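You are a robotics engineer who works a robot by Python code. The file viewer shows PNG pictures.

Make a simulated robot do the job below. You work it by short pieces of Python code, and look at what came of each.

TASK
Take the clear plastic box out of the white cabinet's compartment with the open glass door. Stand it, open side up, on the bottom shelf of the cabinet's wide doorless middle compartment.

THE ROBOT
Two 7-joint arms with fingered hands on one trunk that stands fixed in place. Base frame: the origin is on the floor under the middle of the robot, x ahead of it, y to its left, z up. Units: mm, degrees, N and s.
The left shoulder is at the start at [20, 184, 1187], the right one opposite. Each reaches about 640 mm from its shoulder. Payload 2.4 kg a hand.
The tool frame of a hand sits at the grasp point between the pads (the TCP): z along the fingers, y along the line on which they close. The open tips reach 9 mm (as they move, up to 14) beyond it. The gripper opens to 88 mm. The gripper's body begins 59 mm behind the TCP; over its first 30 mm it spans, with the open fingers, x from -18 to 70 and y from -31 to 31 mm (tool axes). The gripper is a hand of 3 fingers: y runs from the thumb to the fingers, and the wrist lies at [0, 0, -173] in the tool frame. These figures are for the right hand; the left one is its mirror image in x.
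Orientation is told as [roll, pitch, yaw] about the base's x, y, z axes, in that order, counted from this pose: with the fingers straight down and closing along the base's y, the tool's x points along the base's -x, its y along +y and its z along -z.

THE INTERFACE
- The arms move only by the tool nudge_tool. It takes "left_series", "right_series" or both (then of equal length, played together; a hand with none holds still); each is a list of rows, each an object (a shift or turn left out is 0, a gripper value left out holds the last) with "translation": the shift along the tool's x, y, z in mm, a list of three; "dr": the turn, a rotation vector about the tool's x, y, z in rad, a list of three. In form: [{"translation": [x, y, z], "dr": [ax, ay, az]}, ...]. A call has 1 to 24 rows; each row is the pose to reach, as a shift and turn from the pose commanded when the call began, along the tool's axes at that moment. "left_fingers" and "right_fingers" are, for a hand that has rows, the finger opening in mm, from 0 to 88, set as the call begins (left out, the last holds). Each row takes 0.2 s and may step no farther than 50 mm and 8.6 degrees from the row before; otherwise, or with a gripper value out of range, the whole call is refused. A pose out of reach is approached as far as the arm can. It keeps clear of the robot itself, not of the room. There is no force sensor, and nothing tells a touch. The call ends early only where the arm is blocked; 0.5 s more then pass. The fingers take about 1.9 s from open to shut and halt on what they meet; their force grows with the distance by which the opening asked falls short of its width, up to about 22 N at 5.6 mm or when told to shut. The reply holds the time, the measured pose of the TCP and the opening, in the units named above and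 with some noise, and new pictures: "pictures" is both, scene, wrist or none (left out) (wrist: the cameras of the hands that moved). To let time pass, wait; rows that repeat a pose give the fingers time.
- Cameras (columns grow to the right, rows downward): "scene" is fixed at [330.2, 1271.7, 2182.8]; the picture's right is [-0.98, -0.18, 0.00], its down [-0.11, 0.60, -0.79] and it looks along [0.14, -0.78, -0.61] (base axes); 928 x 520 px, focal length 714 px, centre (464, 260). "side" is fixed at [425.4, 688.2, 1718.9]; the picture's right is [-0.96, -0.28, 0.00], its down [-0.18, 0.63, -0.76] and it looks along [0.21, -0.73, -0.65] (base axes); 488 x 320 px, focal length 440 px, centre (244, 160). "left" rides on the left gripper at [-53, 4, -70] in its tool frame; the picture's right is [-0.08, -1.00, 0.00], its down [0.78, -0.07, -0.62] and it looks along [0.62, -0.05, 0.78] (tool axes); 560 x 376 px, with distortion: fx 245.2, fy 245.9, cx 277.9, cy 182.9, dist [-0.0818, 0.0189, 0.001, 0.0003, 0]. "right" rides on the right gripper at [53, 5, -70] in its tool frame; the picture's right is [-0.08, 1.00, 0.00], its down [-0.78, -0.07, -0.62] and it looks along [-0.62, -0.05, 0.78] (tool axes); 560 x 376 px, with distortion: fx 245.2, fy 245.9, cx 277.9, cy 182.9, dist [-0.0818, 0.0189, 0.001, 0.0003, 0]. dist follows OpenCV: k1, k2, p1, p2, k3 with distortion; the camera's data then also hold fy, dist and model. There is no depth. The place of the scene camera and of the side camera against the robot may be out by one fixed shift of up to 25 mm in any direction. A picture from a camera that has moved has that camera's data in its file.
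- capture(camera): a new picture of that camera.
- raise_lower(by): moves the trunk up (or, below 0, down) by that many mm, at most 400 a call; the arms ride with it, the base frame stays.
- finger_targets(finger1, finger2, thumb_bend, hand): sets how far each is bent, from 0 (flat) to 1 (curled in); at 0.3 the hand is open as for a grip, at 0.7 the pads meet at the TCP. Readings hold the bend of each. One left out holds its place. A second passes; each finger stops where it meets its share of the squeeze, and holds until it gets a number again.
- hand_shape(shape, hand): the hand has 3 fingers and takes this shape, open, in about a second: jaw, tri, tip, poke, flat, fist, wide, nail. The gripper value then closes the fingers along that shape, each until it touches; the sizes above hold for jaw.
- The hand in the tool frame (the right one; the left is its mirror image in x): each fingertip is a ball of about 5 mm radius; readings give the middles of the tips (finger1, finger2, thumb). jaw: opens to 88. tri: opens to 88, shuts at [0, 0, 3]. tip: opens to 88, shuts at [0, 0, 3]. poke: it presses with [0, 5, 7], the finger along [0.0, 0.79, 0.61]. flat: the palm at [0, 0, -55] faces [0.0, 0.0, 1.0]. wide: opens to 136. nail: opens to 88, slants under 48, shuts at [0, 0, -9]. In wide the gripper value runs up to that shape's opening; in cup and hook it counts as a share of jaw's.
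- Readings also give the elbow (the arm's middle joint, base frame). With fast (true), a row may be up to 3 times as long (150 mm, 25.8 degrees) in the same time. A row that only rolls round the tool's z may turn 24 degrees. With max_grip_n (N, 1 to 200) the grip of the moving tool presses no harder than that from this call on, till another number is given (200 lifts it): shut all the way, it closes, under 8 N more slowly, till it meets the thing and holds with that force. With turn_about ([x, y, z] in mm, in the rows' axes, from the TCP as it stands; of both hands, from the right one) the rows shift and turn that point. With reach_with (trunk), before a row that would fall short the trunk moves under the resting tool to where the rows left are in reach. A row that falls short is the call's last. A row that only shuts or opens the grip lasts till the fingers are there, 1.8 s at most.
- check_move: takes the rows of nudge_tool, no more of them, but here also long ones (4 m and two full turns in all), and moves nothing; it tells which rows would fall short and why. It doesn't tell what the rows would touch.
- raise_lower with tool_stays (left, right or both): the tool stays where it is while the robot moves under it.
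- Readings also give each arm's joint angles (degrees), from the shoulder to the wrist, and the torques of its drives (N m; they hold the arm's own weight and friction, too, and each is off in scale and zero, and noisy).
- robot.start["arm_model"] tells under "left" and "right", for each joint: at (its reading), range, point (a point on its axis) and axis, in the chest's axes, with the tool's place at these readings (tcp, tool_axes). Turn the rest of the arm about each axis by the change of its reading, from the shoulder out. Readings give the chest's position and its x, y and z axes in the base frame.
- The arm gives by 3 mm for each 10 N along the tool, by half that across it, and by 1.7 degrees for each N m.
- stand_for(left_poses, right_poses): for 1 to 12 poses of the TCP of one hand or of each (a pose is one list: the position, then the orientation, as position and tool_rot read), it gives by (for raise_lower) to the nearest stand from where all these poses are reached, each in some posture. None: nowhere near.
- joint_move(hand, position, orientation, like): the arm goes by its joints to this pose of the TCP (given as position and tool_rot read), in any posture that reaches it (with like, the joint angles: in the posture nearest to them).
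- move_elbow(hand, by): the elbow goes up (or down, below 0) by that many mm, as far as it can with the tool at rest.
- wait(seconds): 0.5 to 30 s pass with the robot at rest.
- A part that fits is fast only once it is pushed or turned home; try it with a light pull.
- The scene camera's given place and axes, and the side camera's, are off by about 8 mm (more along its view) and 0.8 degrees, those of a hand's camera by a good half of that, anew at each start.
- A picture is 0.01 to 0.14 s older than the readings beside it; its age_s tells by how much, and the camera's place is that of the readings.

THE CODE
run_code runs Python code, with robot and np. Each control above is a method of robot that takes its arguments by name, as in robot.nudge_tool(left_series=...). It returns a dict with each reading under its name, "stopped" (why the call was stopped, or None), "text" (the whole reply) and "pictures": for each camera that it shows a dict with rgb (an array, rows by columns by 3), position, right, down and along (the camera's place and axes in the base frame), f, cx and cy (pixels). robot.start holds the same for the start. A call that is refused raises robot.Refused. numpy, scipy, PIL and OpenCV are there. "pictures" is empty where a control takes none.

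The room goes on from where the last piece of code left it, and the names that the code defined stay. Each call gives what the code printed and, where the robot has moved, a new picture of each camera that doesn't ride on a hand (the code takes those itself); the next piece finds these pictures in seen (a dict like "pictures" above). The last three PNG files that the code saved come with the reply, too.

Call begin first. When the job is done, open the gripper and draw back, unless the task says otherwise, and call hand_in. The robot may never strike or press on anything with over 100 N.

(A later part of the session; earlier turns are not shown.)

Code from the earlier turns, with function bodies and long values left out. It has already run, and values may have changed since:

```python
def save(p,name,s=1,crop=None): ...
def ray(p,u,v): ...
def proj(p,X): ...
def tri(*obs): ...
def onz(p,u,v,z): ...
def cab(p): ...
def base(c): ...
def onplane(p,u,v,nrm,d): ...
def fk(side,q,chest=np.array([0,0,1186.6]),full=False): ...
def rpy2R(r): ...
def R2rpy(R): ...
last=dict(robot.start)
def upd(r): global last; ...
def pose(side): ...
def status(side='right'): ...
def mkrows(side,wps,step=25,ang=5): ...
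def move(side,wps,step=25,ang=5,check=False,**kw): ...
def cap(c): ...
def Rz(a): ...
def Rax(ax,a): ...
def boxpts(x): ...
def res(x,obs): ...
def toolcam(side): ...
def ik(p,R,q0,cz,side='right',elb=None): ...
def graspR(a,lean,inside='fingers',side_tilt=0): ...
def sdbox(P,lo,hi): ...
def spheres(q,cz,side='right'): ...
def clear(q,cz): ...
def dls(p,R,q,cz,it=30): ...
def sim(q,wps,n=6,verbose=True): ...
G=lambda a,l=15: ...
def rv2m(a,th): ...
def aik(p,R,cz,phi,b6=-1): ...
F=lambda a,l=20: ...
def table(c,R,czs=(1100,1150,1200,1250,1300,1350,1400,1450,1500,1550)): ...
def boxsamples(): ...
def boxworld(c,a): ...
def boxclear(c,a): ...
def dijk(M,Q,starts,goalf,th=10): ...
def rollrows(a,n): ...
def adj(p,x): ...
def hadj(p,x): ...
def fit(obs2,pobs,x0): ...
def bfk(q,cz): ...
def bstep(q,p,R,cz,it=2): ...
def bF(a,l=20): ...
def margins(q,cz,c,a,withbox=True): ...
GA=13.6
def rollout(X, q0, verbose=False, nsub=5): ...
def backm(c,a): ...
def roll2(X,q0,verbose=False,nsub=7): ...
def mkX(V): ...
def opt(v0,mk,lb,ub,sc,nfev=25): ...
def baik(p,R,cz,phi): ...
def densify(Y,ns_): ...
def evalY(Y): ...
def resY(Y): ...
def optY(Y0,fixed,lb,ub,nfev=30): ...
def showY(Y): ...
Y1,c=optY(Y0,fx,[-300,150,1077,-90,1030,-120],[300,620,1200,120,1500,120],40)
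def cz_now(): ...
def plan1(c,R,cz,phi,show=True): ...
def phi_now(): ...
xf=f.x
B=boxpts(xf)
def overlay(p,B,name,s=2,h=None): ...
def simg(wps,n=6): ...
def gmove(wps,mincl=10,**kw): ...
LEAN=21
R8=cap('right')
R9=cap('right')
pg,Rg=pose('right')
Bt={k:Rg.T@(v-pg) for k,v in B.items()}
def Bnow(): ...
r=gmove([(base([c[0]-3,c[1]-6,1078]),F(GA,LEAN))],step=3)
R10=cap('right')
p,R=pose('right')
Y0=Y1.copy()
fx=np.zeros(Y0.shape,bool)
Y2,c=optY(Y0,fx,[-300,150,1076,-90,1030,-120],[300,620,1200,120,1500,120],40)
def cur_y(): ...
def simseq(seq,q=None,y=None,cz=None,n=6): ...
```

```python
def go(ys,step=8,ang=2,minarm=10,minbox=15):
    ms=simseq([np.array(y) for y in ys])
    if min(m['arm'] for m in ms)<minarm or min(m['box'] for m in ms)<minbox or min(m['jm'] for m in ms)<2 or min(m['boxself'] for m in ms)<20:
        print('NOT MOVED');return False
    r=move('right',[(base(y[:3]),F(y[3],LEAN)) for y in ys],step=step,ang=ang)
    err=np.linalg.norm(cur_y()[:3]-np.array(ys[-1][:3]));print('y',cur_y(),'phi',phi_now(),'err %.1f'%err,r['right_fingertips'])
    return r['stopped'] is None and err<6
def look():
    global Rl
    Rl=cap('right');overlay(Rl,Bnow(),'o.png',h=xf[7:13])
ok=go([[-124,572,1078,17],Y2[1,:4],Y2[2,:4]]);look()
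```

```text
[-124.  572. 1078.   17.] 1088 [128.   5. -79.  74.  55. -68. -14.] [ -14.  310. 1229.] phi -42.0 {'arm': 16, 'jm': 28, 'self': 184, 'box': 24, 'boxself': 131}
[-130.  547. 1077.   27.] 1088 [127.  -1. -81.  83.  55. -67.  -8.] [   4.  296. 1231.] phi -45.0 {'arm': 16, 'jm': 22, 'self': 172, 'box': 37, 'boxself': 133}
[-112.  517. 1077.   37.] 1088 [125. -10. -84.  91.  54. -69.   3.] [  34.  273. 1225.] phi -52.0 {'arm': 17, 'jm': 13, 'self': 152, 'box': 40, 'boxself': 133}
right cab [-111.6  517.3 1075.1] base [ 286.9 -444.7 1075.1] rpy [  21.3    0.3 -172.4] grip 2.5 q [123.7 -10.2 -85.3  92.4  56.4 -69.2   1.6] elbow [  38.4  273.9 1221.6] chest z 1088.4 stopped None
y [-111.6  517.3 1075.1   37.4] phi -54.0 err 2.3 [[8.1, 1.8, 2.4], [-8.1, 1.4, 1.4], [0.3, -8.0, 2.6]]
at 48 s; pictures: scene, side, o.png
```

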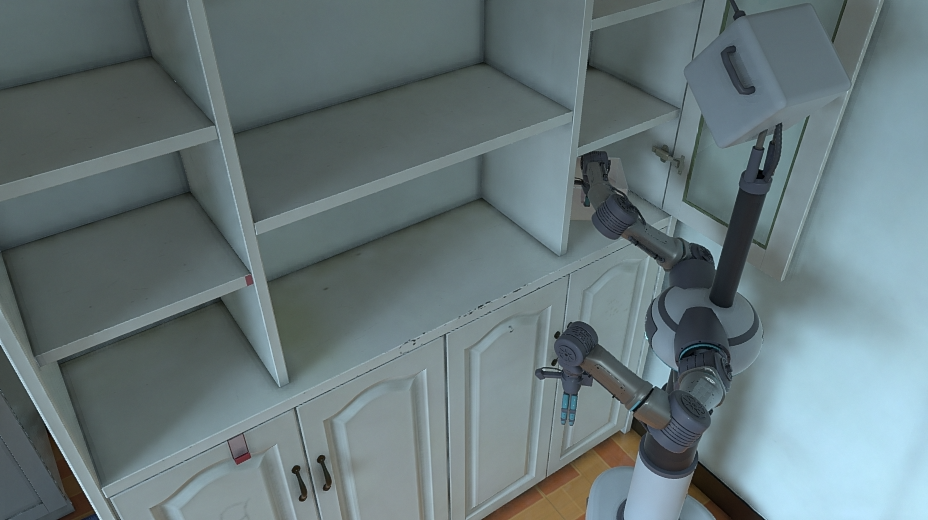

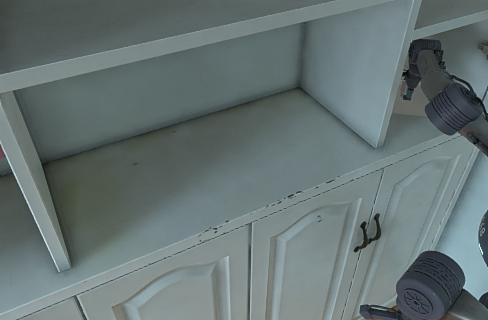

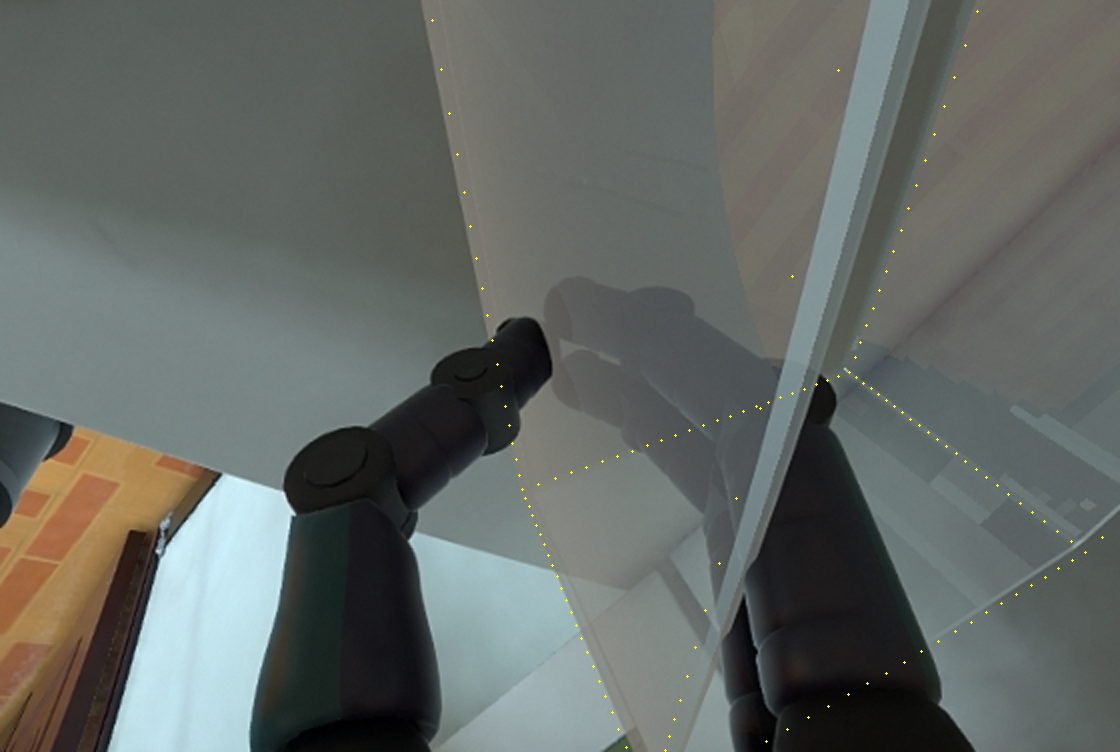

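```python
def elbow_to(ph,minarm=10):
    y=cur_y();cz=cz_now();p0=phi_now();phs=np.linspace(p0,ph,8);n=8
    q,_=baik(np.tile(base(y[:3]),(n,1)),bF(np.full(n,y[3]),LEAN),np.full(n,cz),phs);m=margins(q,np.full(n,cz),np.tile(y[:3],(n,1)),np.full(n,y[3]))
    el=bfk(q,np.full(n,cz))[2][:,3];print('elbow',p0,'->',ph,cab(el[-1]).round(),{k:round(float(v.min())) for k,v in m.items()})
    if m['arm'].min()<minarm or m['jm'].min()<2: print('NOT MOVED');return False
    r=upd(robot.move_elbow(hand='right',by=float(el[-1,2]-el[0,2])));status();print('phi',phi_now());return True
ok=elbow_to(-38) and go([[-103,493,1079,52]]) and elbow_to(-28) and go([[-106,462,1079,65]])
look()
```

```text
elbow -54.0 -> -38 [  13.  264. 1252.] {'arm': 14, 'jm': 13, 'self': 152, 'box': 40, 'boxself': 132}
right cab [-111.7  517.5 1075.1] base [ 286.9 -444.9 1075.1] rpy [  21.3    0.3 -172.3] grip 2.5 q [134.7  -7.9 -72.1  92.2  42.2 -60.3  10.1] elbow [  15.3  261.1 1254.2] chest z 1088.2 stopped None
phi -38.0
[-103.  493. 1079.   52.] 1088 [131. -14. -76.  94.  42. -66.  25.] [  36.  252. 1241.] phi -47.0 {'arm': 15, 'jm': 9, 'self': 142, 'box': 40, 'boxself': 132}
right cab [-102.5  493.5 1078.9] base [ 276.5 -421.4 1078.9] rpy [ 20.8   0.  173.1] grip 2.5 q [131.6 -13.8 -75.9  94.5  41.2 -66.3  25.3] elbow [  38.   254.1 1243. ] chest z 1088.2 stopped None
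y [-102.5  493.5 1078.9   51.9] phi -46.0 err 0.7 [[8.1, 1.8, 2.4], [-8.1, 1.4, 1.4], [0.3, -8.0, 2.6]]
elbow -46.0 -> -28 [   2.  242. 1274.] {'arm': 10, 'jm': 9, 'self': 142, 'box': 41, 'boxself': 133}
NOT MOVED
at 51 s; pictures: scene, side, o.png
```

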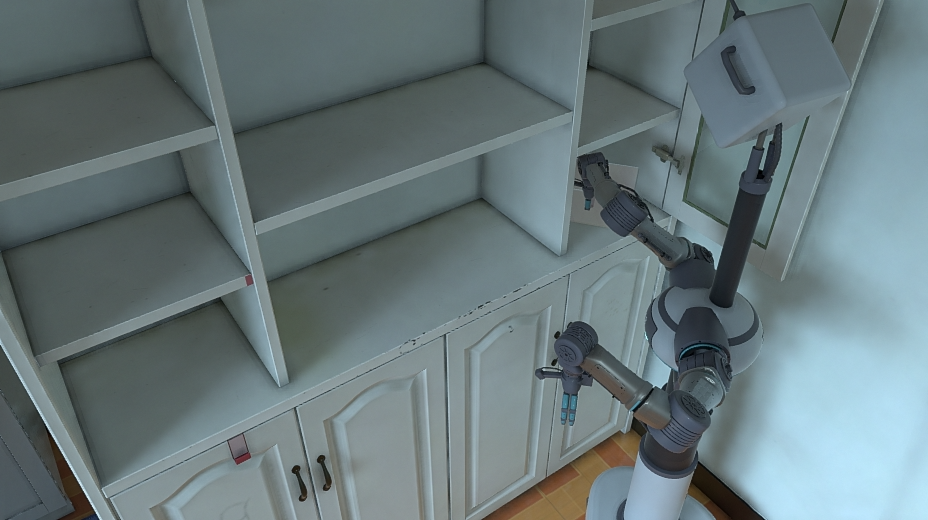

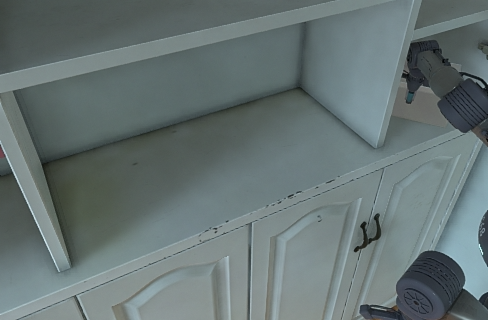

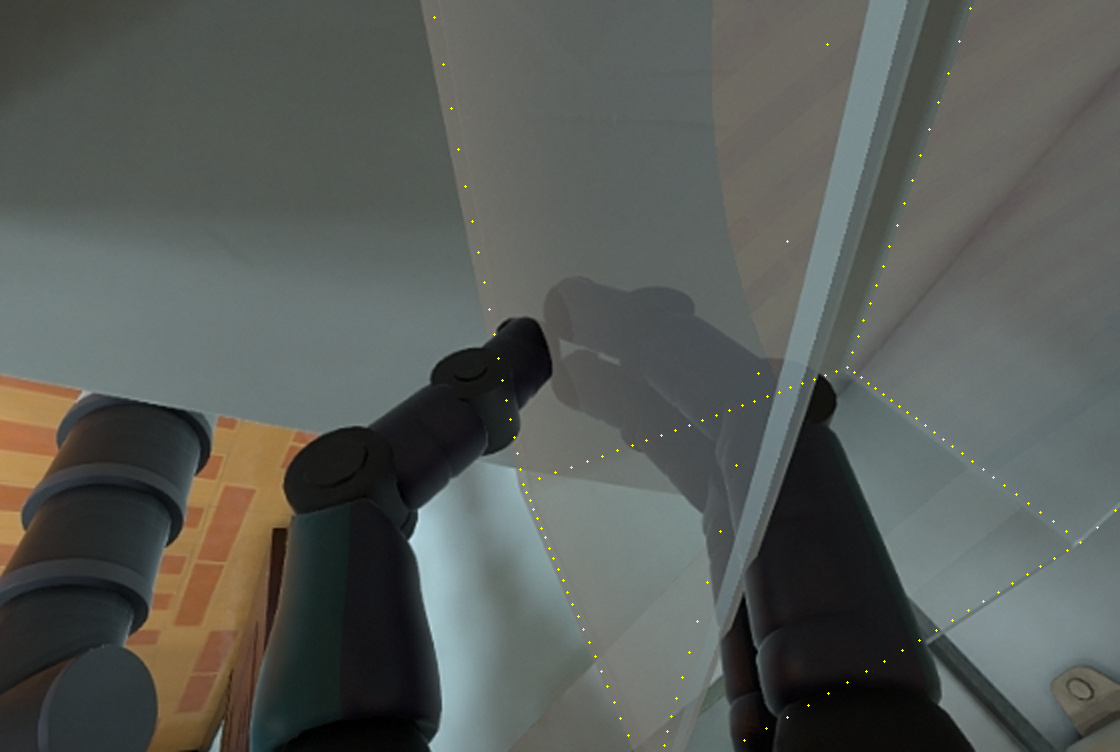

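```python
ok=elbow_to(-37) and go([[-108,465,1078,62]]) and elbow_to(-29) and go([[-109,436,1078,72]]) and elbow_to(-20)
look()
```

```text
elbow -46.0 -> -37 [  19.  246. 1259.] {'arm': 12, 'jm': 9, 'self': 142, 'box': 41, 'boxself': 133}
right cab [-102.5  493.6 1078.9] base [ 276.5 -421.5 1078.9] rpy [ 20.8   0.  173.1] grip 2.5 q [135.7 -12.5 -70.7  94.5  35.7 -63.6  29.2] elbow [  26.2  246.1 1254.1] chest z 1088.5 stopped None
phi -40.0
[-108.  465. 1078.   62.] 1088 [135. -17. -73. 101.  36. -65.  36.] [  38.  233. 1250.] phi -44.0 {'arm': 15, 'jm': 6, 'self': 133, 'box': 27, 'boxself': 131}
right cab [-107.6  465.1 1078.7] base [ 252.8 -404.9 1078.7] rpy [ 21.3   0.1 162.9] grip 2.1 q [135.1 -17.4 -73.3 101.1  35.6 -65.   36.3] elbow [  37.5  233.9 1253.2] chest z 1088.4 stopped None
y [-107.6  465.1 1078.7   62.1] phi -44.0 err 0.8 [[8.1, 1.8, 2.4], [-8.1, 1.4, 1.4], [0.3, -8.0, 2.6]]
elbow -44.0 -> -29 [   8.  225. 1278.] {'arm': 14, 'jm': 6, 'self': 133, 'box': 27, 'boxself': 131}
right cab [-107.8  465.3 1077.8] base [ 252.8 -405.3 1077.8] rpy [ 21.   -0.3 162.9] grip 2.1 q [143.1 -14.  -63.3 100.9  24.6 -60.5  45.3] elbow [  17.   228.3 1272.4] chest z 1089.0 stopped None
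phi -32.0
[-109.  436. 1078.   72.] 1089 [143. -19. -66. 106.  25. -63.  52.] [  29.  211. 1269.] phi -37.0 {'arm': 16, 'jm': 4, 'self': 127, 'box': 27, 'boxself': 124}
right cab [-108.5  433.3 1078.8] base [ 229.7 -383.1 1078.8] rpy [ 20.8   0.2 153.2] grip 2.3 q [143.4 -19.5 -65.7 107.4  25.6 -63.   51.9] elbow [  29.9  208.8 1270.8] chest z 1089.0 stopped None
y [-108.5  433.3 1078.8   71.8] phi -36.0 err 2.9 [[8.1, 1.8, 2.4], [-8.1, 1.4, 1.4], [0.3, -8.0, 2.6]]
elbow -36.0 -> -20 [ -11.  202. 1298.] {'arm': 17, 'jm': 4, 'self': 120, 'box': 32, 'boxself': 121}
right cab [-109.2  434.2 1077.8] base [ 229.8 -384.3 1077.8] rpy [ 21.2   0.1 153.2] grip 2.3 q [153.1 -14.1 -54.1 107.3  11.5 -59.3  64.5] elbow [  -4.8  202.5 1295.6] chest z 1088.7 stopped None
phi -23.0
at 57 s; pictures: scene, side, o.png
```

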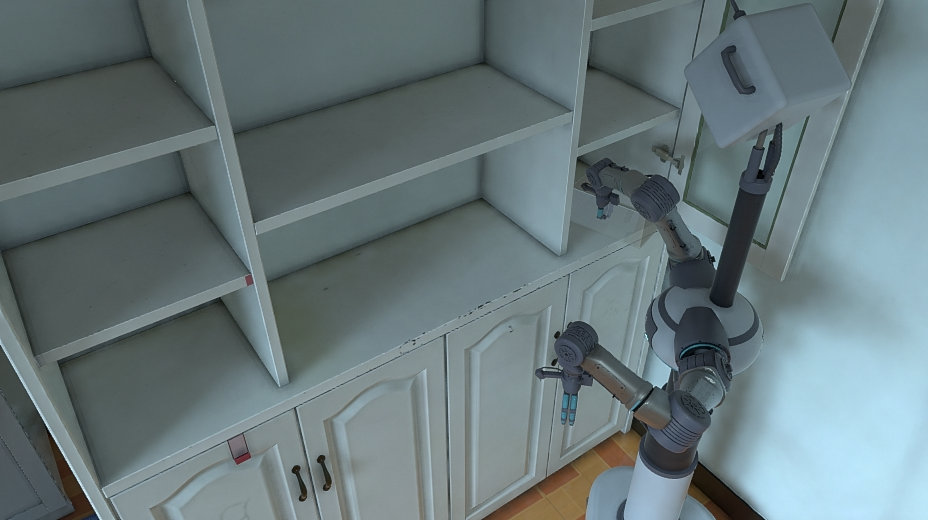

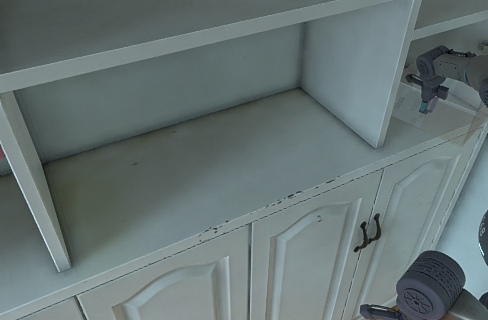

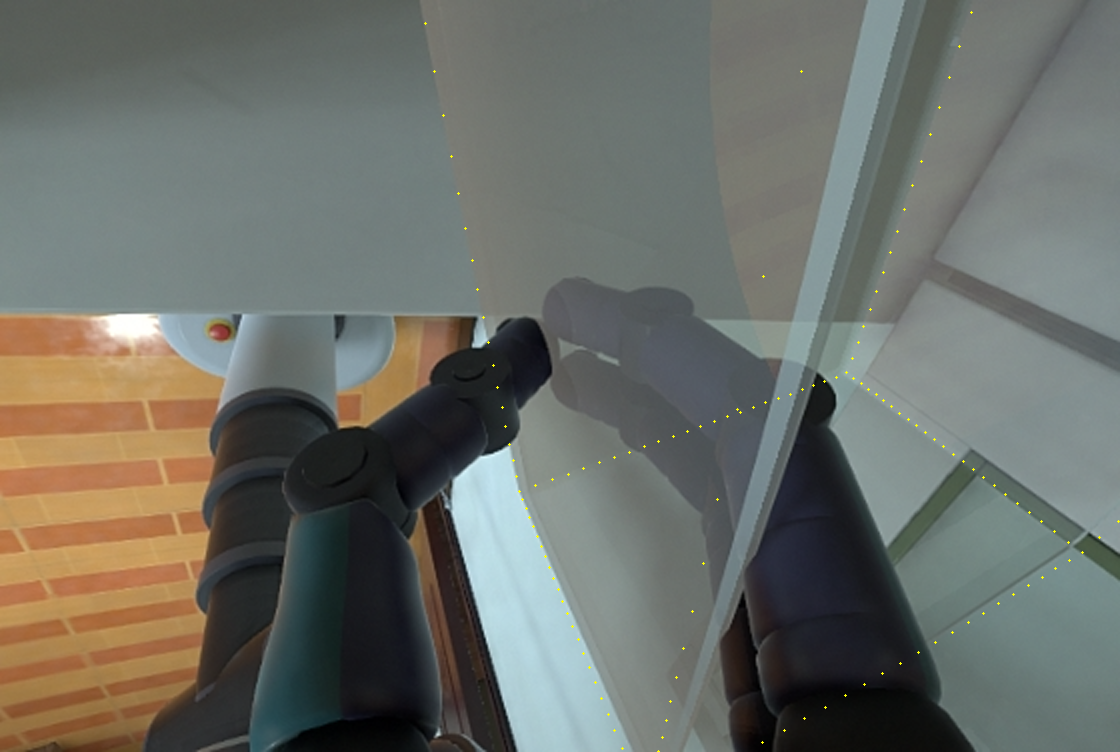

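```python
LEAN=22.3
_=simseq([1120,[-108,400,1079,80],1165,[-80,375,1080,83],1205,[-47,348,1082,88],1235,[-19,310,1082,95],[23,280,1082,95],[84,270,1082,82],[152,235,1087,67],[207,255,1085,33],[246,291,1082,15],[247,359,1082,10],[241,427,1082,5],[225,490,1080,0]])
```

```text
[-109.  434. 1078.   72.] 1120 [150. -14. -52. 112.  13. -52.  66.] [   4.  212. 1317.] phi -24.0 {'arm': 16, 'jm': 8, 'self': 121, 'box': 31, 'boxself': 122}
[-108.  400. 1079.   80.] 1120 [151. -20. -53. 118.  15. -55.  71.] [  16.  189. 1316.] phi -28.0 {'arm': 17, 'jm': 3, 'self': 107, 'box': 33, 'boxself': 82}
[-108.  400. 1079.   80.] 1165 [147. -17. -49. 123.  19. -44.  72.] [  22.  208. 1351.] phi -28.0 {'arm': 27, 'jm': 3, 'self': 110, 'box': 42, 'boxself': 82}
[ -80.  375. 1080.   83.] 1165 [148. -25. -45. 126.  23. -49.  77.] [  39.  179. 1346.] phi -34.0 {'arm': 27, 'jm': -2, 'self': 102, 'box': 47, 'boxself': 64}
[ -80.  375. 1080.   83.] 1205 [143. -22. -41. 129.  27. -40.  77.] [  45.  200. 1375.] phi -33.0 {'arm': 33, 'jm': -2, 'self': 103, 'box': 75, 'boxself': 66}
[ -47.  348. 1082.   88.] 1205 [144. -31. -37. 129.  31. -47.  86.] [  62.  166. 1366.] phi -40.0 {'arm': 30, 'jm': -8, 'self': 81, 'box': 60, 'boxself': 58}
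[ -47.  348. 1082.   88.] 1235 [139. -29. -34. 130.  35. -41.  86.] [  68.  183. 1385.] phi -39.0 {'arm': 30, 'jm': -8, 'self': 82, 'box': 60, 'boxself': 61}
[ -19.  310. 1082.   95.] 1235 [143. -39. -28. 132.  40. -49.  96.] [  78.  142. 1377.] phi -46.0 {'arm': 32, 'jm': -16, 'self': 55, 'box': 48, 'boxself': 53}
[  23.  280. 1082.   95.] 1235 [148. -48. -19. 128.  44. -57. 104.] [  83.   99. 1363.] phi -54.0 {'arm': 54, 'jm': -25, 'self': 22, 'box': 38, 'boxself': 45}
[  84.  270. 1082.   82.] 1235 [150. -54. -13. 116.  43. -63. 106.] [  85.   76. 1348.] phi -59.0 {'arm': 82, 'jm': -31, 'self': 0, 'box': 42, 'boxself': 45}
[ 152.  235. 1087.   67.] 1235 [155. -61.  -5. 100.  42. -70. 108.] [  83.   49. 1331.] phi -65.0 {'arm': 127, 'jm': -38, 'self': -24, 'box': 29, 'boxself': 49}
[ 207.  255. 1085.   33.] 1235 [149. -58.  -5.  90.  34. -60.  87.] [  89.   65. 1332.] phi -60.0 {'arm': 175, 'jm': -38, 'self': -23, 'box': 20, 'boxself': 60}
[ 246.  291. 1082.   15.] 1235 [137. -51. -11.  79.  26. -54.  75.] [ 101.  104. 1331.] phi -52.0 {'arm': 168, 'jm': -34, 'self': -11, 'box': 34, 'boxself': 119}
[ 247.  359. 1082.   10.] 1235 [127. -39. -18.  72.  20. -51.  67.] [ 105.  159. 1329.] phi -44.0 {'arm': 139, 'jm': -26, 'self': 14, 'box': 39, 'boxself': 134}
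[ 241.  427. 1082.    5.] 1235 [119. -27. -22.  61.  15. -50.  57.] [  98.  215. 1318.] phi -36.0 {'arm': 122, 'jm': -15, 'self': 50, 'box': 55, 'boxself': 137}
[ 225.  490. 1080.    0.] 1235 [112. -16. -23.  48.  12. -52.  47.] [  81.  265. 1300.] phi -29.0 {'arm': 104, 'jm': -3, 'self': 84, 'box': 60, 'boxself': 139}
at 57 s; pictures: none, as the robot has not moved
```

```python
def scan(y,cz):
    ph=np.arange(-45,46,1.);n=len(ph)
    q,_=baik(np.tile(base(y[:3]),(n,1)),bF(np.full(n,y[3]),LEAN),np.full(n,float(cz)),ph);m=margins(q,np.full(n,float(cz)),np.tile(y[:3],(n,1)),np.full(n,y[3]))
    el=bfk(q,np.full(n,float(cz)))[2][:,3];i=el[:,2].argmax();okk=(m['jm']>4)&(m['arm']>14)
    print(y,cz,'top',ph[i],q[i].round(),{k:round(float(v[i])) for k,v in m.items()},'ok phi',(ph[okk].min(),ph[okk].max()) if okk.any() else None)
for y,cz in [([-108,434,1079,72],1089),([-108,434,1079,72],1120),([-108,400,1079,80],1120),([-108,400,1079,80],1165),([-80,375,1080,83],1165),([-80,375,1080,83],1205),([-47,348,1082,88],1205),([-47,348,1082,88],1235),([-19,310,1082,95],1235),([23,280,1082,95],1235),([84,270,1082,82],1235),([120,245,1082,74],1235),([152,228,1087,62],1235),([207,240,1085,33],1235),([246,285,1082,12],1235),([247,359,1082,5],1235),([225,490,1080,0],1235)]: scan(np.array(y,float),cz)
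```

```text
[-108.  434. 1079.   72.] 1089 top 11.0 [170.   5. -30. 107. -25. -63.  98.] {'arm': 14, 'jm': 0, 'self': 134, 'box': 32, 'boxself': 121} ok phi (np.float64(-34.0), np.float64(0.0))
[-108.  434. 1079.   72.] 1120 top 10.0 [168.   7. -30. 111. -27. -56. 102.] {'arm': 14, 'jm': 2, 'self': 144, 'box': 32, 'boxself': 121} ok phi (np.float64(-35.0), np.float64(6.0))
[-108.  400. 1079.   80.] 1120 top 10.0 [172.   4. -28. 118. -26. -58. 112.] {'arm': 24, 'jm': -2, 'self': 126, 'box': 42, 'boxself': 82} ok phi (np.float64(-26.0), np.float64(-4.0))
[-108.  400. 1079.   80.] 1165 top 9.0 [166.   7. -28. 123. -30. -48. 118.] {'arm': 23, 'jm': 4, 'self': 148, 'box': 42, 'boxself': 87} ok phi (np.float64(-30.0), np.float64(8.0))
[ -80.  375. 1080.   83.] 1165 top 7.0 [167.   5. -20. 126. -28. -51. 127.] {'arm': 35, 'jm': 3, 'self': 133, 'box': 75, 'boxself': 64} ok phi (np.float64(-24.0), np.float64(2.0))
[ -80.  375. 1080.   83.] 1205 top 6.0 [160.   7. -19. 129. -32. -42. 134.] {'arm': 35, 'jm': 10, 'self': 157, 'box': 75, 'boxself': 81} ok phi (np.float64(-28.0), np.float64(37.0))
[ -47.  348. 1082.   88.] 1205 top 4.0 [160.   4. -10. 129. -27. -46. 144.] {'arm': 30, 'jm': 10, 'self': 143, 'box': 60, 'boxself': 58} ok phi (np.float64(-24.0), np.float64(31.0))
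[ -47.  348. 1082.   88.] 1235 top 3.0 [153.   5. -10. 130. -30. -39. 148.] {'arm': 30, 'jm': 14, 'self': 160, 'box': 60, 'boxself': 79} ok phi (np.float64(-25.0), np.float64(22.0))
[ -19.  310. 1082.   95.] 1235 top 0.0 [153.   0.  -2. 132. -22. -41. 157.] {'arm': 50, 'jm': 12, 'self': 141, 'box': 48, 'boxself': 53} ok phi (np.float64(-22.0), np.float64(8.0))
[  23.  280. 1082.   95.] 1235 top -3.0 [152.  -5.   9. 128. -16. -44. 164.] {'arm': 79, 'jm': 8, 'self': 123, 'box': 43, 'boxself': 45} ok phi (np.float64(-19.0), np.float64(0.0))
[  84.  270. 1082.   82.] 1235 top -6.0 [148. -11.  18. 116. -15. -51. 160.] {'arm': 114, 'jm': 12, 'self': 111, 'box': 42, 'boxself': 51} ok phi (np.float64(-15.0), np.float64(1.0))
[ 120.  245. 1082.   74.] 1235 top -8.0 [147. -17.  25. 109. -15. -54. 159.] {'arm': 162, 'jm': 6, 'self': 97, 'box': 44, 'boxself': 45} ok phi (np.float64(-10.0), np.float64(1.0))
[ 152.  228. 1087.   62.] 1235 top -10.0 [146. -22.  29. 102. -16. -58. 154.] {'arm': 182, 'jm': 1, 'self': 83, 'box': 28, 'boxself': 47} ok phi (np.float64(-5.0), np.float64(7.0))
[ 207.  240. 1085.   33.] 1235 top -11.0 [142. -26.  29.  90. -23. -57. 132.] {'arm': 191, 'jm': -3, 'self': 74, 'box': 77, 'boxself': 96} ok phi (np.float64(3.0), np.float64(45.0))
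[ 246.  285. 1082.   12.] 1235 top -9.0 [135. -25.  23.  81. -29. -53. 109.] {'arm': 174, 'jm': -2, 'self': 79, 'box': 45, 'boxself': 131} ok phi (np.float64(2.0), np.float64(45.0))
[ 247.  359. 1082.    5.] 1235 top -7.0 [129. -18.  14.  74. -28. -49.  91.] {'arm': 141, 'jm': 5, 'self': 98, 'box': 68, 'boxself': 135} ok phi (np.float64(-8.0), np.float64(45.0))
[ 225.  490. 1080.    0.] 1235 top -2.0 [114.  -5.   2.  48. -21. -53.  62.] {'arm': 81, 'jm': 18, 'self': 131, 'box': 60, 'boxself': 136} ok phi (np.float64(-38.0), np.float64(45.0))
at 57 s; pictures: none, as the robot has not moved
```

```python
def trunk(cz):
    ms=simseq([float(cz)])
    if ms[0]['arm']<10 or ms[0]['jm']<2 or ms[0]['boxself']<20: print('NOT MOVED');return False
    y0=cur_y();r=upd(robot.raise_lower(by=cz-cz_now(),tool_stays='right'));print('trunk',cz_now(),'tool shift',cur_y()-y0,'phi',phi_now(),r['stopped']);return r['stopped'] is None
ok=trunk(1120) and elbow_to(-10) and go([[-108,400,1080,80]]) and trunk(1170) and elbow_to(-4) and go([[-80,375,1082,83]])
look()
```

```text
[-109.  434. 1078.   72.] 1120 [150. -14. -52. 112.  13. -52.  66.] [   4.  212. 1317.] phi -24.0 {'arm': 16, 'jm': 8, 'self': 121, 'box': 31, 'boxself': 122}
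trunk 1117.8 tool shift [ 0.9 -1.6 -0.8  0.1] phi -22.0 None
elbow -22.0 -> -10 [ -35.  212. 1334.] {'arm': 16, 'jm': 10, 'self': 128, 'box': 32, 'boxself': 120}
right cab [-109.4  432.8 1077.8] base [ 228.7 -383.4 1077.8] rpy [ 21.2   0.1 153.1] grip 2.3 q [155.8  -8.7 -46.  111.8   3.2 -51.3  74.3] elbow [ -20.2  212.5 1330.8] chest z 1119.8 stopped None
phi -14.0
[-108.  400. 1080.   80.] 1120 [157. -15. -47. 118.   6. -54.  80.] [  -8.  188. 1330.] phi -20.0 {'arm': 19, 'jm': 8, 'self': 107, 'box': 33, 'boxself': 82}
right cab [-107.5  399.1 1081. ] base [ 206.2 -358.2 1081. ] rpy [ 22.2  -0.2 144.8] grip 2.5 q [157.1 -15.7 -46.8 118.    6.  -54.2  80. ] elbow [  -7.7  187.5 1329.6] chest z 1119.8 stopped None
y [-107.5  399.1 1081.    80.2] phi -20.0 err 1.4 [[8.1, 1.8, 2.4], [-8.1, 1.4, 1.4], [0.3, -8.0, 2.6]]
[-107.  399. 1081.   80.] 1170 [151. -13. -44. 124.   9. -42.  82.] [   2.  211. 1369.] phi -20.0 {'arm': 28, 'jm': 8, 'self': 110, 'box': 43, 'boxself': 81}
trunk 1170.7 tool shift [ 1.2  0.9 -0.3  0. ] phi -20.0 None
elbow -20.0 -> -4 [ -48.  222. 1388.] {'arm': 23, 'jm': 10, 'self': 130, 'box': 44, 'boxself': 88}
right cab [-106.3  400.2 1080.9] base [ 207.8 -358.2 1080.9] rpy [ 22.2  -0.2 144.9] grip 2.5 q [157.5  -5.2 -36.5 123.3  -7.6 -42.2  97.6] elbow [ -31.4  219.2 1384.2] chest z 1170.7 stopped None
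phi -9.0
[ -80.  375. 1082.   83.] 1171 [159. -11. -31. 126.  -3. -45. 103.] [ -18.  196. 1384.] phi -14.0 {'arm': 26, 'jm': 11, 'self': 108, 'box': 49, 'boxself': 65}
right cab [ -81.2  375.  1081.9] base [ 207.7 -322.6 1081.9] rpy [ 22.4  -0.1 142.1] grip 2.5 q [158.8 -11.4 -31.4 126.6  -2.3 -44.6 101.9] elbow [ -14.8  197.3 1385.3] chest z 1170.8 stopped None
y [ -81.2  375.  1081.9   82.9] phi -14.0 err 1.3 [[8.1, 1.8, 2.4], [-8.1, 1.4, 1.4], [0.3, -8.0, 2.6]]
at 64 s; pictures: scene, side, o.png
```

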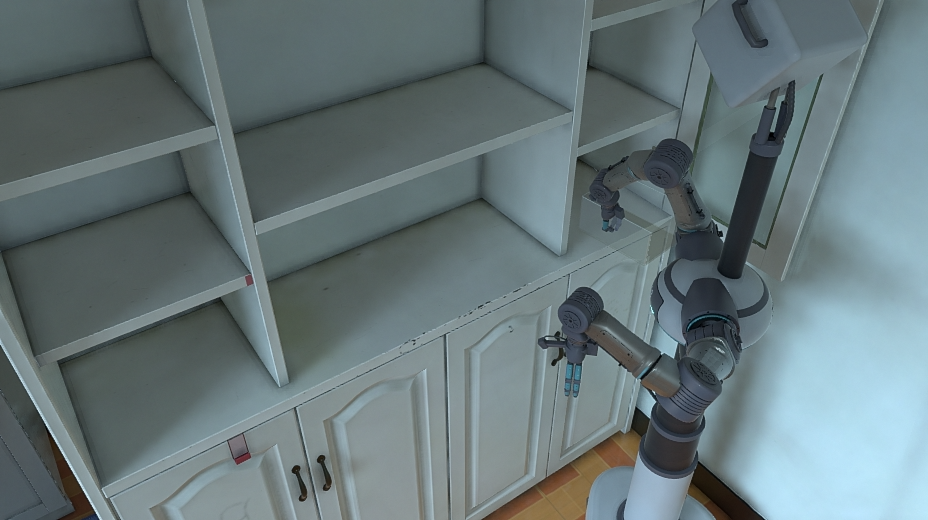

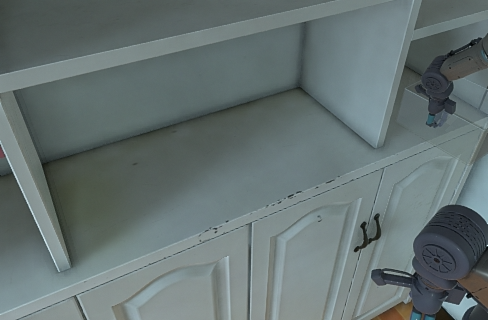

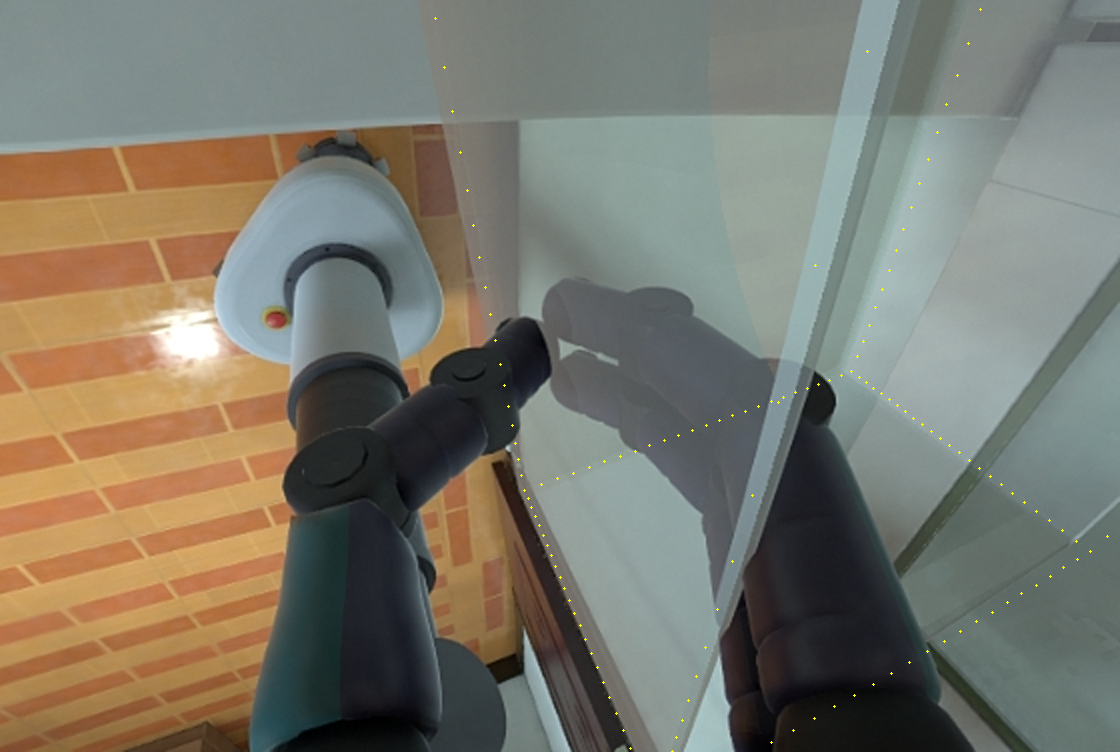

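```python
ok=trunk(1240) and elbow_to(2) and go([[-47,346,1086,88]]) and elbow_to(0) and go([[-19,308,1088,94]]) and elbow_to(-1)
look()
```

```text
[ -81.  375. 1082.   83.] 1240 [145.  -7. -29. 129.   0. -28. 106.] [   6.  241. 1424.] phi -15.0 {'arm': 38, 'jm': 12, 'self': 115, 'box': 73, 'boxself': 69}
trunk 1238.7 tool shift [0.6 0.6 0.2 0. ] phi -15.0 None
elbow -15.0 -> 2 [ -47.  263. 1436.] {'arm': 33, 'jm': 15, 'self': 144, 'box': 74, 'boxself': 101}
right cab [ -81.   375.5 1082.6] base [ 208.2 -322.8 1082.6] rpy [ 22.4   0.2 142.1] grip 2.5 q [148.8  -0.8 -24.4 129.6 -17.5 -29.1 122.3] elbow [ -17.7  251.3 1435.2] chest z 1239.6 stopped None
phi -7.0
[ -47.  346. 1086.   88.] 1240 [150.  -6. -16. 130. -10. -34. 129.] [  -4.  229. 1435.] phi -10.0 {'arm': 31, 'jm': 14, 'self': 137, 'box': 60, 'boxself': 78}
right cab [ -46.   345.1 1086.3] base [ 211.5 -276.6 1086.3] rpy [ 21.9   0.  137. ] grip 2.4 q [150.6  -6.9 -16.3 131.   -9.1 -33.7 128.5] elbow [  -1.9  228.  1435.9] chest z 1239.6 stopped None
y [ -46.   345.1 1086.3   88. ] phi -11.0 err 1.3 [[8.1, 1.8, 2.4], [-8.1, 1.4, 1.4], [0.3, -8.0, 2.6]]
elbow -11.0 -> 0 [ -33.  247. 1441.] {'arm': 31, 'jm': 14, 'self': 134, 'box': 59, 'boxself': 77}
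right cab [ -47.3  345.3 1086.2] base [ 210.7 -277.6 1086.2] rpy [ 21.9   0.  137. ] grip 2.4 q [151.1  -5.  -15.3 130.9 -12.9 -34.1 132.1] elbow [  -9.1  232.4 1436.3] chest z 1239.8 stopped None
phi -8.0
[ -19.  308. 1088.   94.] 1240 [153. -10.  -7. 132.  -5. -38. 140.] [   4.  207. 1439.] phi -12.0 {'arm': 34, 'jm': 12, 'self': 113, 'box': 46, 'boxself': 51}
right cab [ -16.8  307.7 1088.1] base [ 205.7 -229.5 1088.1] rpy [ 22.6  -0.1 131.2] grip 2.4 q [153.3  -9.7  -5.8 132.   -6.6 -38.8 142. ] elbow [  -0.4  211.8 1441.3] chest z 1239.4 stopped None
y [ -16.8  307.7 1088.1   93.8] phi -11.0 err 2.2 [[8.1, 1.8, 2.4], [-8.1, 1.4, 1.4], [0.3, -8.0, 2.6]]
elbow -11.0 -> -1 [ -24.  233. 1443.] {'arm': 52, 'jm': 12, 'self': 114, 'box': 44, 'boxself': 51}
right cab [ -17.   307.9 1088. ] base [ 205.7 -229.7 1088. ] rpy [ 22.6  -0.1 131.2] grip 2.4 q [153.3  -9.7  -5.8 132.   -6.6 -38.8 142. ] elbow [  -0.4  211.8 1441.3] chest z 1239.4 stopped None
phi -11.0
at 70 s; pictures: scene, side, o.png
```

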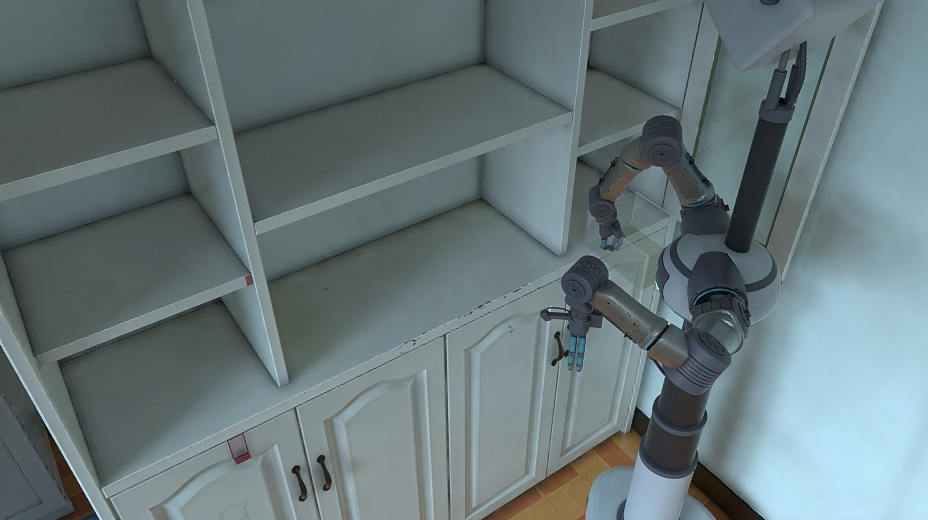

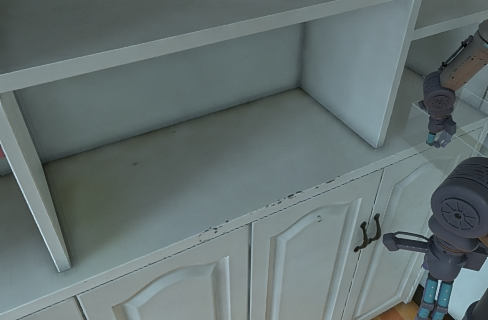

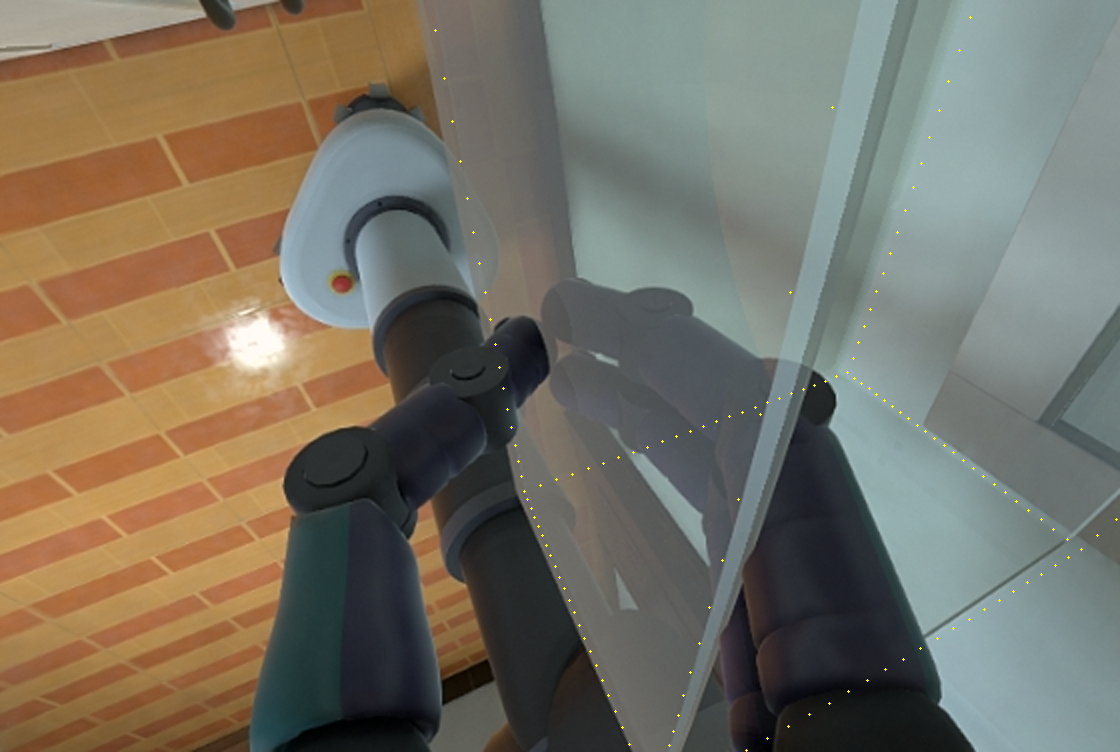

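```python
rest=[[23,278,1088,94],[84,266,1088,82],[125,243,1088,70],[160,230,1088,52],[207,240,1088,30],[246,285,1088,10],[247,359,1088,3],[225,490,1085,0]]
r=move('right',[(base(y[:3]),F(y[3],LEAN)) for y in rest],step=50,ang=8.5,check=True)
_=simseq(rest[:3])
Yt=np.array([[*y,1240,ph] for y,ph in zip(rest,(-8,-6,-3,5,15,22,28,30))],float);showY(Yt)
```

```text
every row is in reach
right fingertips at the last pose, as now bent (base frame): [[512.0, -186.0, 1083.0], [501.0, -197.0, 1083.0], [501.0, -186.0, 1079.0]]
[  23.  278. 1088.   94.] 1239 [154. -15.   4. 129.  -0. -43. 148.] [  17.  187. 1436.] phi -15.0 {'arm': 57, 'jm': 8, 'self': 92, 'box': 37, 'boxself': 43}
[  84.  266. 1088.   82.] 1239 [151. -21.  13. 116.  -1. -49. 148.] [  39.  172. 1422.] phi -18.0 {'arm': 84, 'jm': 2, 'self': 81, 'box': 46, 'boxself': 43}
[ 125.  243. 1088.   70.] 1239 [151. -26.  20. 108.  -3. -53. 146.] [  52.  154. 1412.] phi -20.0 {'arm': 126, 'jm': -3, 'self': 67, 'box': 33, 'boxself': 47}
0 [  23.  278. 1088.   94. 1240.   -8.] [153.  -9.   7. 129. -10. -43. 157.] [   4.  206. 1439.] arm 81 jm 14 self 108 box 45 boxself 44 back 416 d 247
1 [  84.  266. 1088.   82. 1240.   -6.] [148. -12.  19. 116. -15. -51. 161.] [  25.  206. 1425.] arm 117 jm 11 self 109 box 46 boxself 49 back 393 d 288
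2 [ 125.  243. 1088.   70. 1240.   -3.] [145. -14.  29. 108. -22. -56. 163.] [  40.  201. 1414.] arm 164 jm 9 self 107 box 33 boxself 47 back 387 d 313
3 [ 160.  230. 1088.   52. 1240.    5.] [139. -13.  38. 102. -35. -61. 160.] [  51.  210. 1400.] arm 155 jm 10 self 109 box 39 boxself 56 back 370 d 331
4 [ 207.  240. 1088.   30. 1240.   15.] [131. -12.  45.  92. -51. -67. 147.] [  64.  228. 1377.] arm 141 jm 11 self 112 box 75 boxself 99 back 350 d 358
5 [ 246.  285. 1088.   10. 1240.   22.] [124.  -8.  45.  82. -61. -67. 125.] [  65.  251. 1356.] arm 120 jm 15 self 121 box 49 boxself 118 back 322 d 381
6 [ 247.  359. 1088.    3. 1240.   28.] [120.  -0.  41.  75. -66. -64. 107.] [  49.  285. 1343.] arm 85 jm 23 self 142 box 73 boxself 120 back 259 d 396
7 [ 225.  490. 1085.    0. 1240.   30.] [110.   7.  32.  48. -57. -61.  74.] [  38.  318. 1302.] arm 53 jm 30 self 155 box 60 boxself 126 back 134 d 441
at 70 s; pictures: scene, side
```

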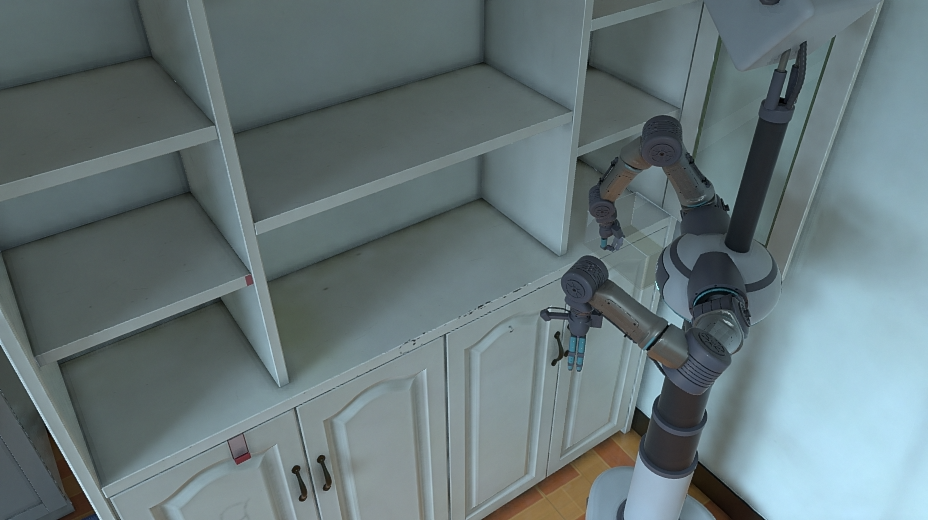

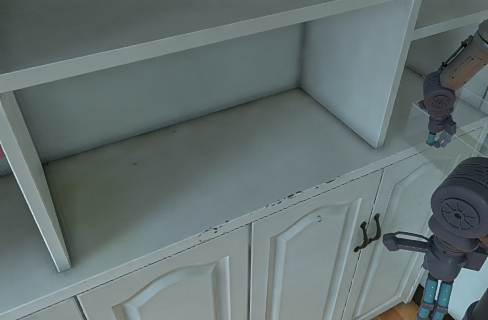

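```python
def go2(ys,step=9,ang=2):
    r=move('right',[(base(y[:3]),F(y[3],LEAN)) for y in ys],step=step,ang=ang)
    err=np.linalg.norm(cur_y()[:3]-np.array(ys[-1][:3]));y=cur_y()
    m=margins(np.array([last['right_joint angles']],float),np.array([cz_now()]),y[None,:3],y[None,3])
    print('y',y,'phi',phi_now(),'err %.1f'%err,{k:round(float(v[0])) for k,v in m.items()})
    return r['stopped'] is None and err<6
ok=go2([[23,277,1088,94],[84,262,1088,82]])
look()
```

```text
right cab [  82.4  263.4 1087.8] base [ 244.5 -128.  1087.8] rpy [ 22.2   0.1 142.9] grip 2.5 q [150.4 -16.7  16.  117.1  -7.3 -49.1 154.1] elbow [  32.5  184.9 1423.5] chest z 1239.3 stopped None
y [  82.4  263.4 1087.8   82.1] phi -13.0 err 2.2 {'arm': 119, 'jm': 6, 'self': 91, 'box': 49, 'boxself': 48}
at 73 s; pictures: scene, side, o.png
```

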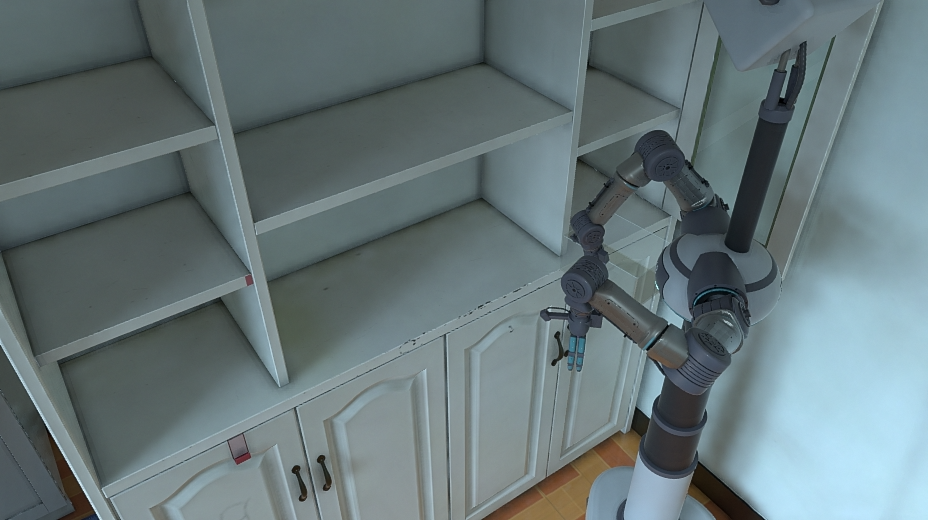

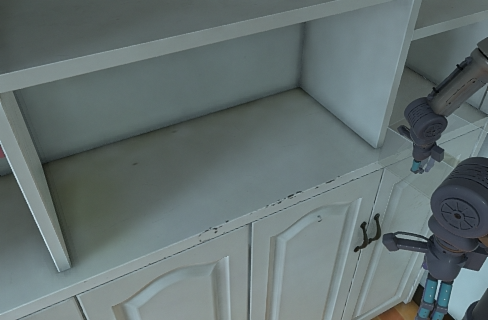

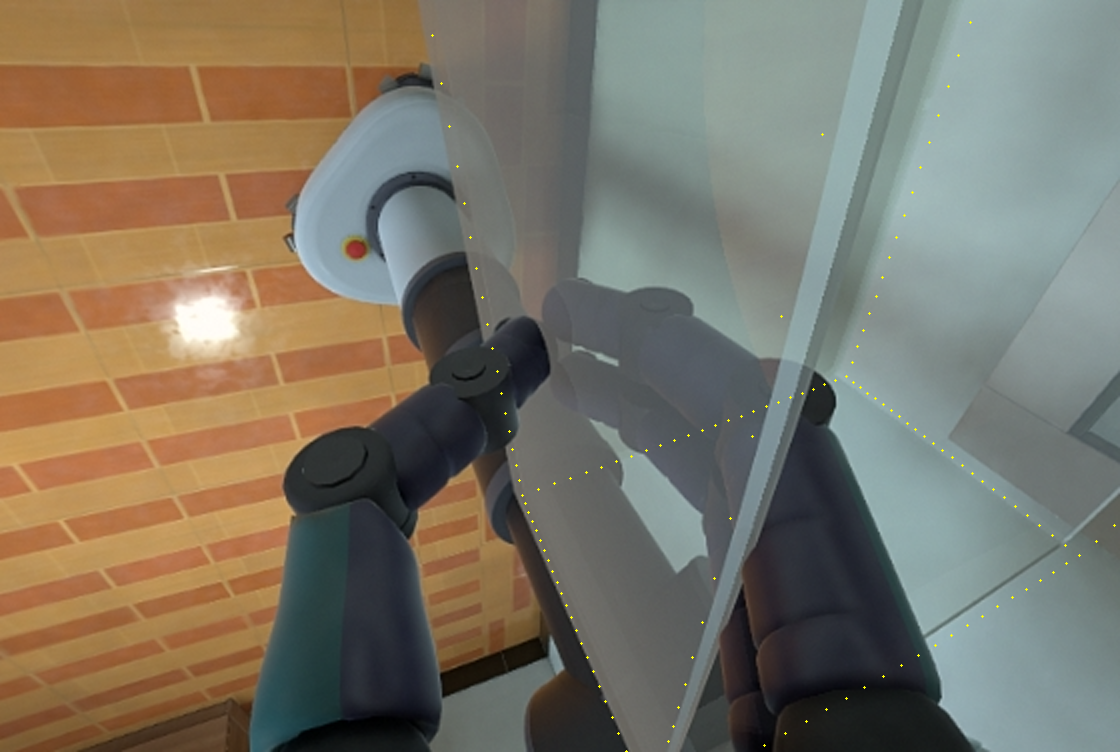

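```python
ok=go2([[120,240,1088,70],[158,226,1088,52]],step=9,ang=2)
if ok: ok=go2([[207,238,1088,30],[240,275,1088,12]],step=9,ang=2)
look()
```

```text
right cab [ 159.3  224.6 1088.8] base [ 271.5  -46.2 1088.8] rpy [ 22.2   0.  172.8] grip 2.4 q [144.2 -19.8  33.6 102.4 -24.9 -56.9 153.3] elbow [  54.2  181.2 1403.9] chest z 1240.0 stopped None
y [ 159.3  224.6 1088.8   52.2] phi -5.0 err 2.0 {'arm': 184, 'jm': 3, 'self': 91, 'box': 41, 'boxself': 51}
right cab [ 239.7  277.2 1085.9] base [ 365.5  -26.5 1085.9] rpy [  22.3   -0.1 -146.9] grip 2.4 q [128.7 -13.   39.   84.5 -53.3 -61.6 125.1] elbow [  69.7  228.7 1367.6] chest z 1241.3 stopped None
y [ 239.7  277.2 1085.9   11.9] phi 13.0 err 3.0 {'arm': 139, 'jm': 10, 'self': 110, 'box': 41, 'boxself': 124}
at 82 s; pictures: scene, side, o.png
```

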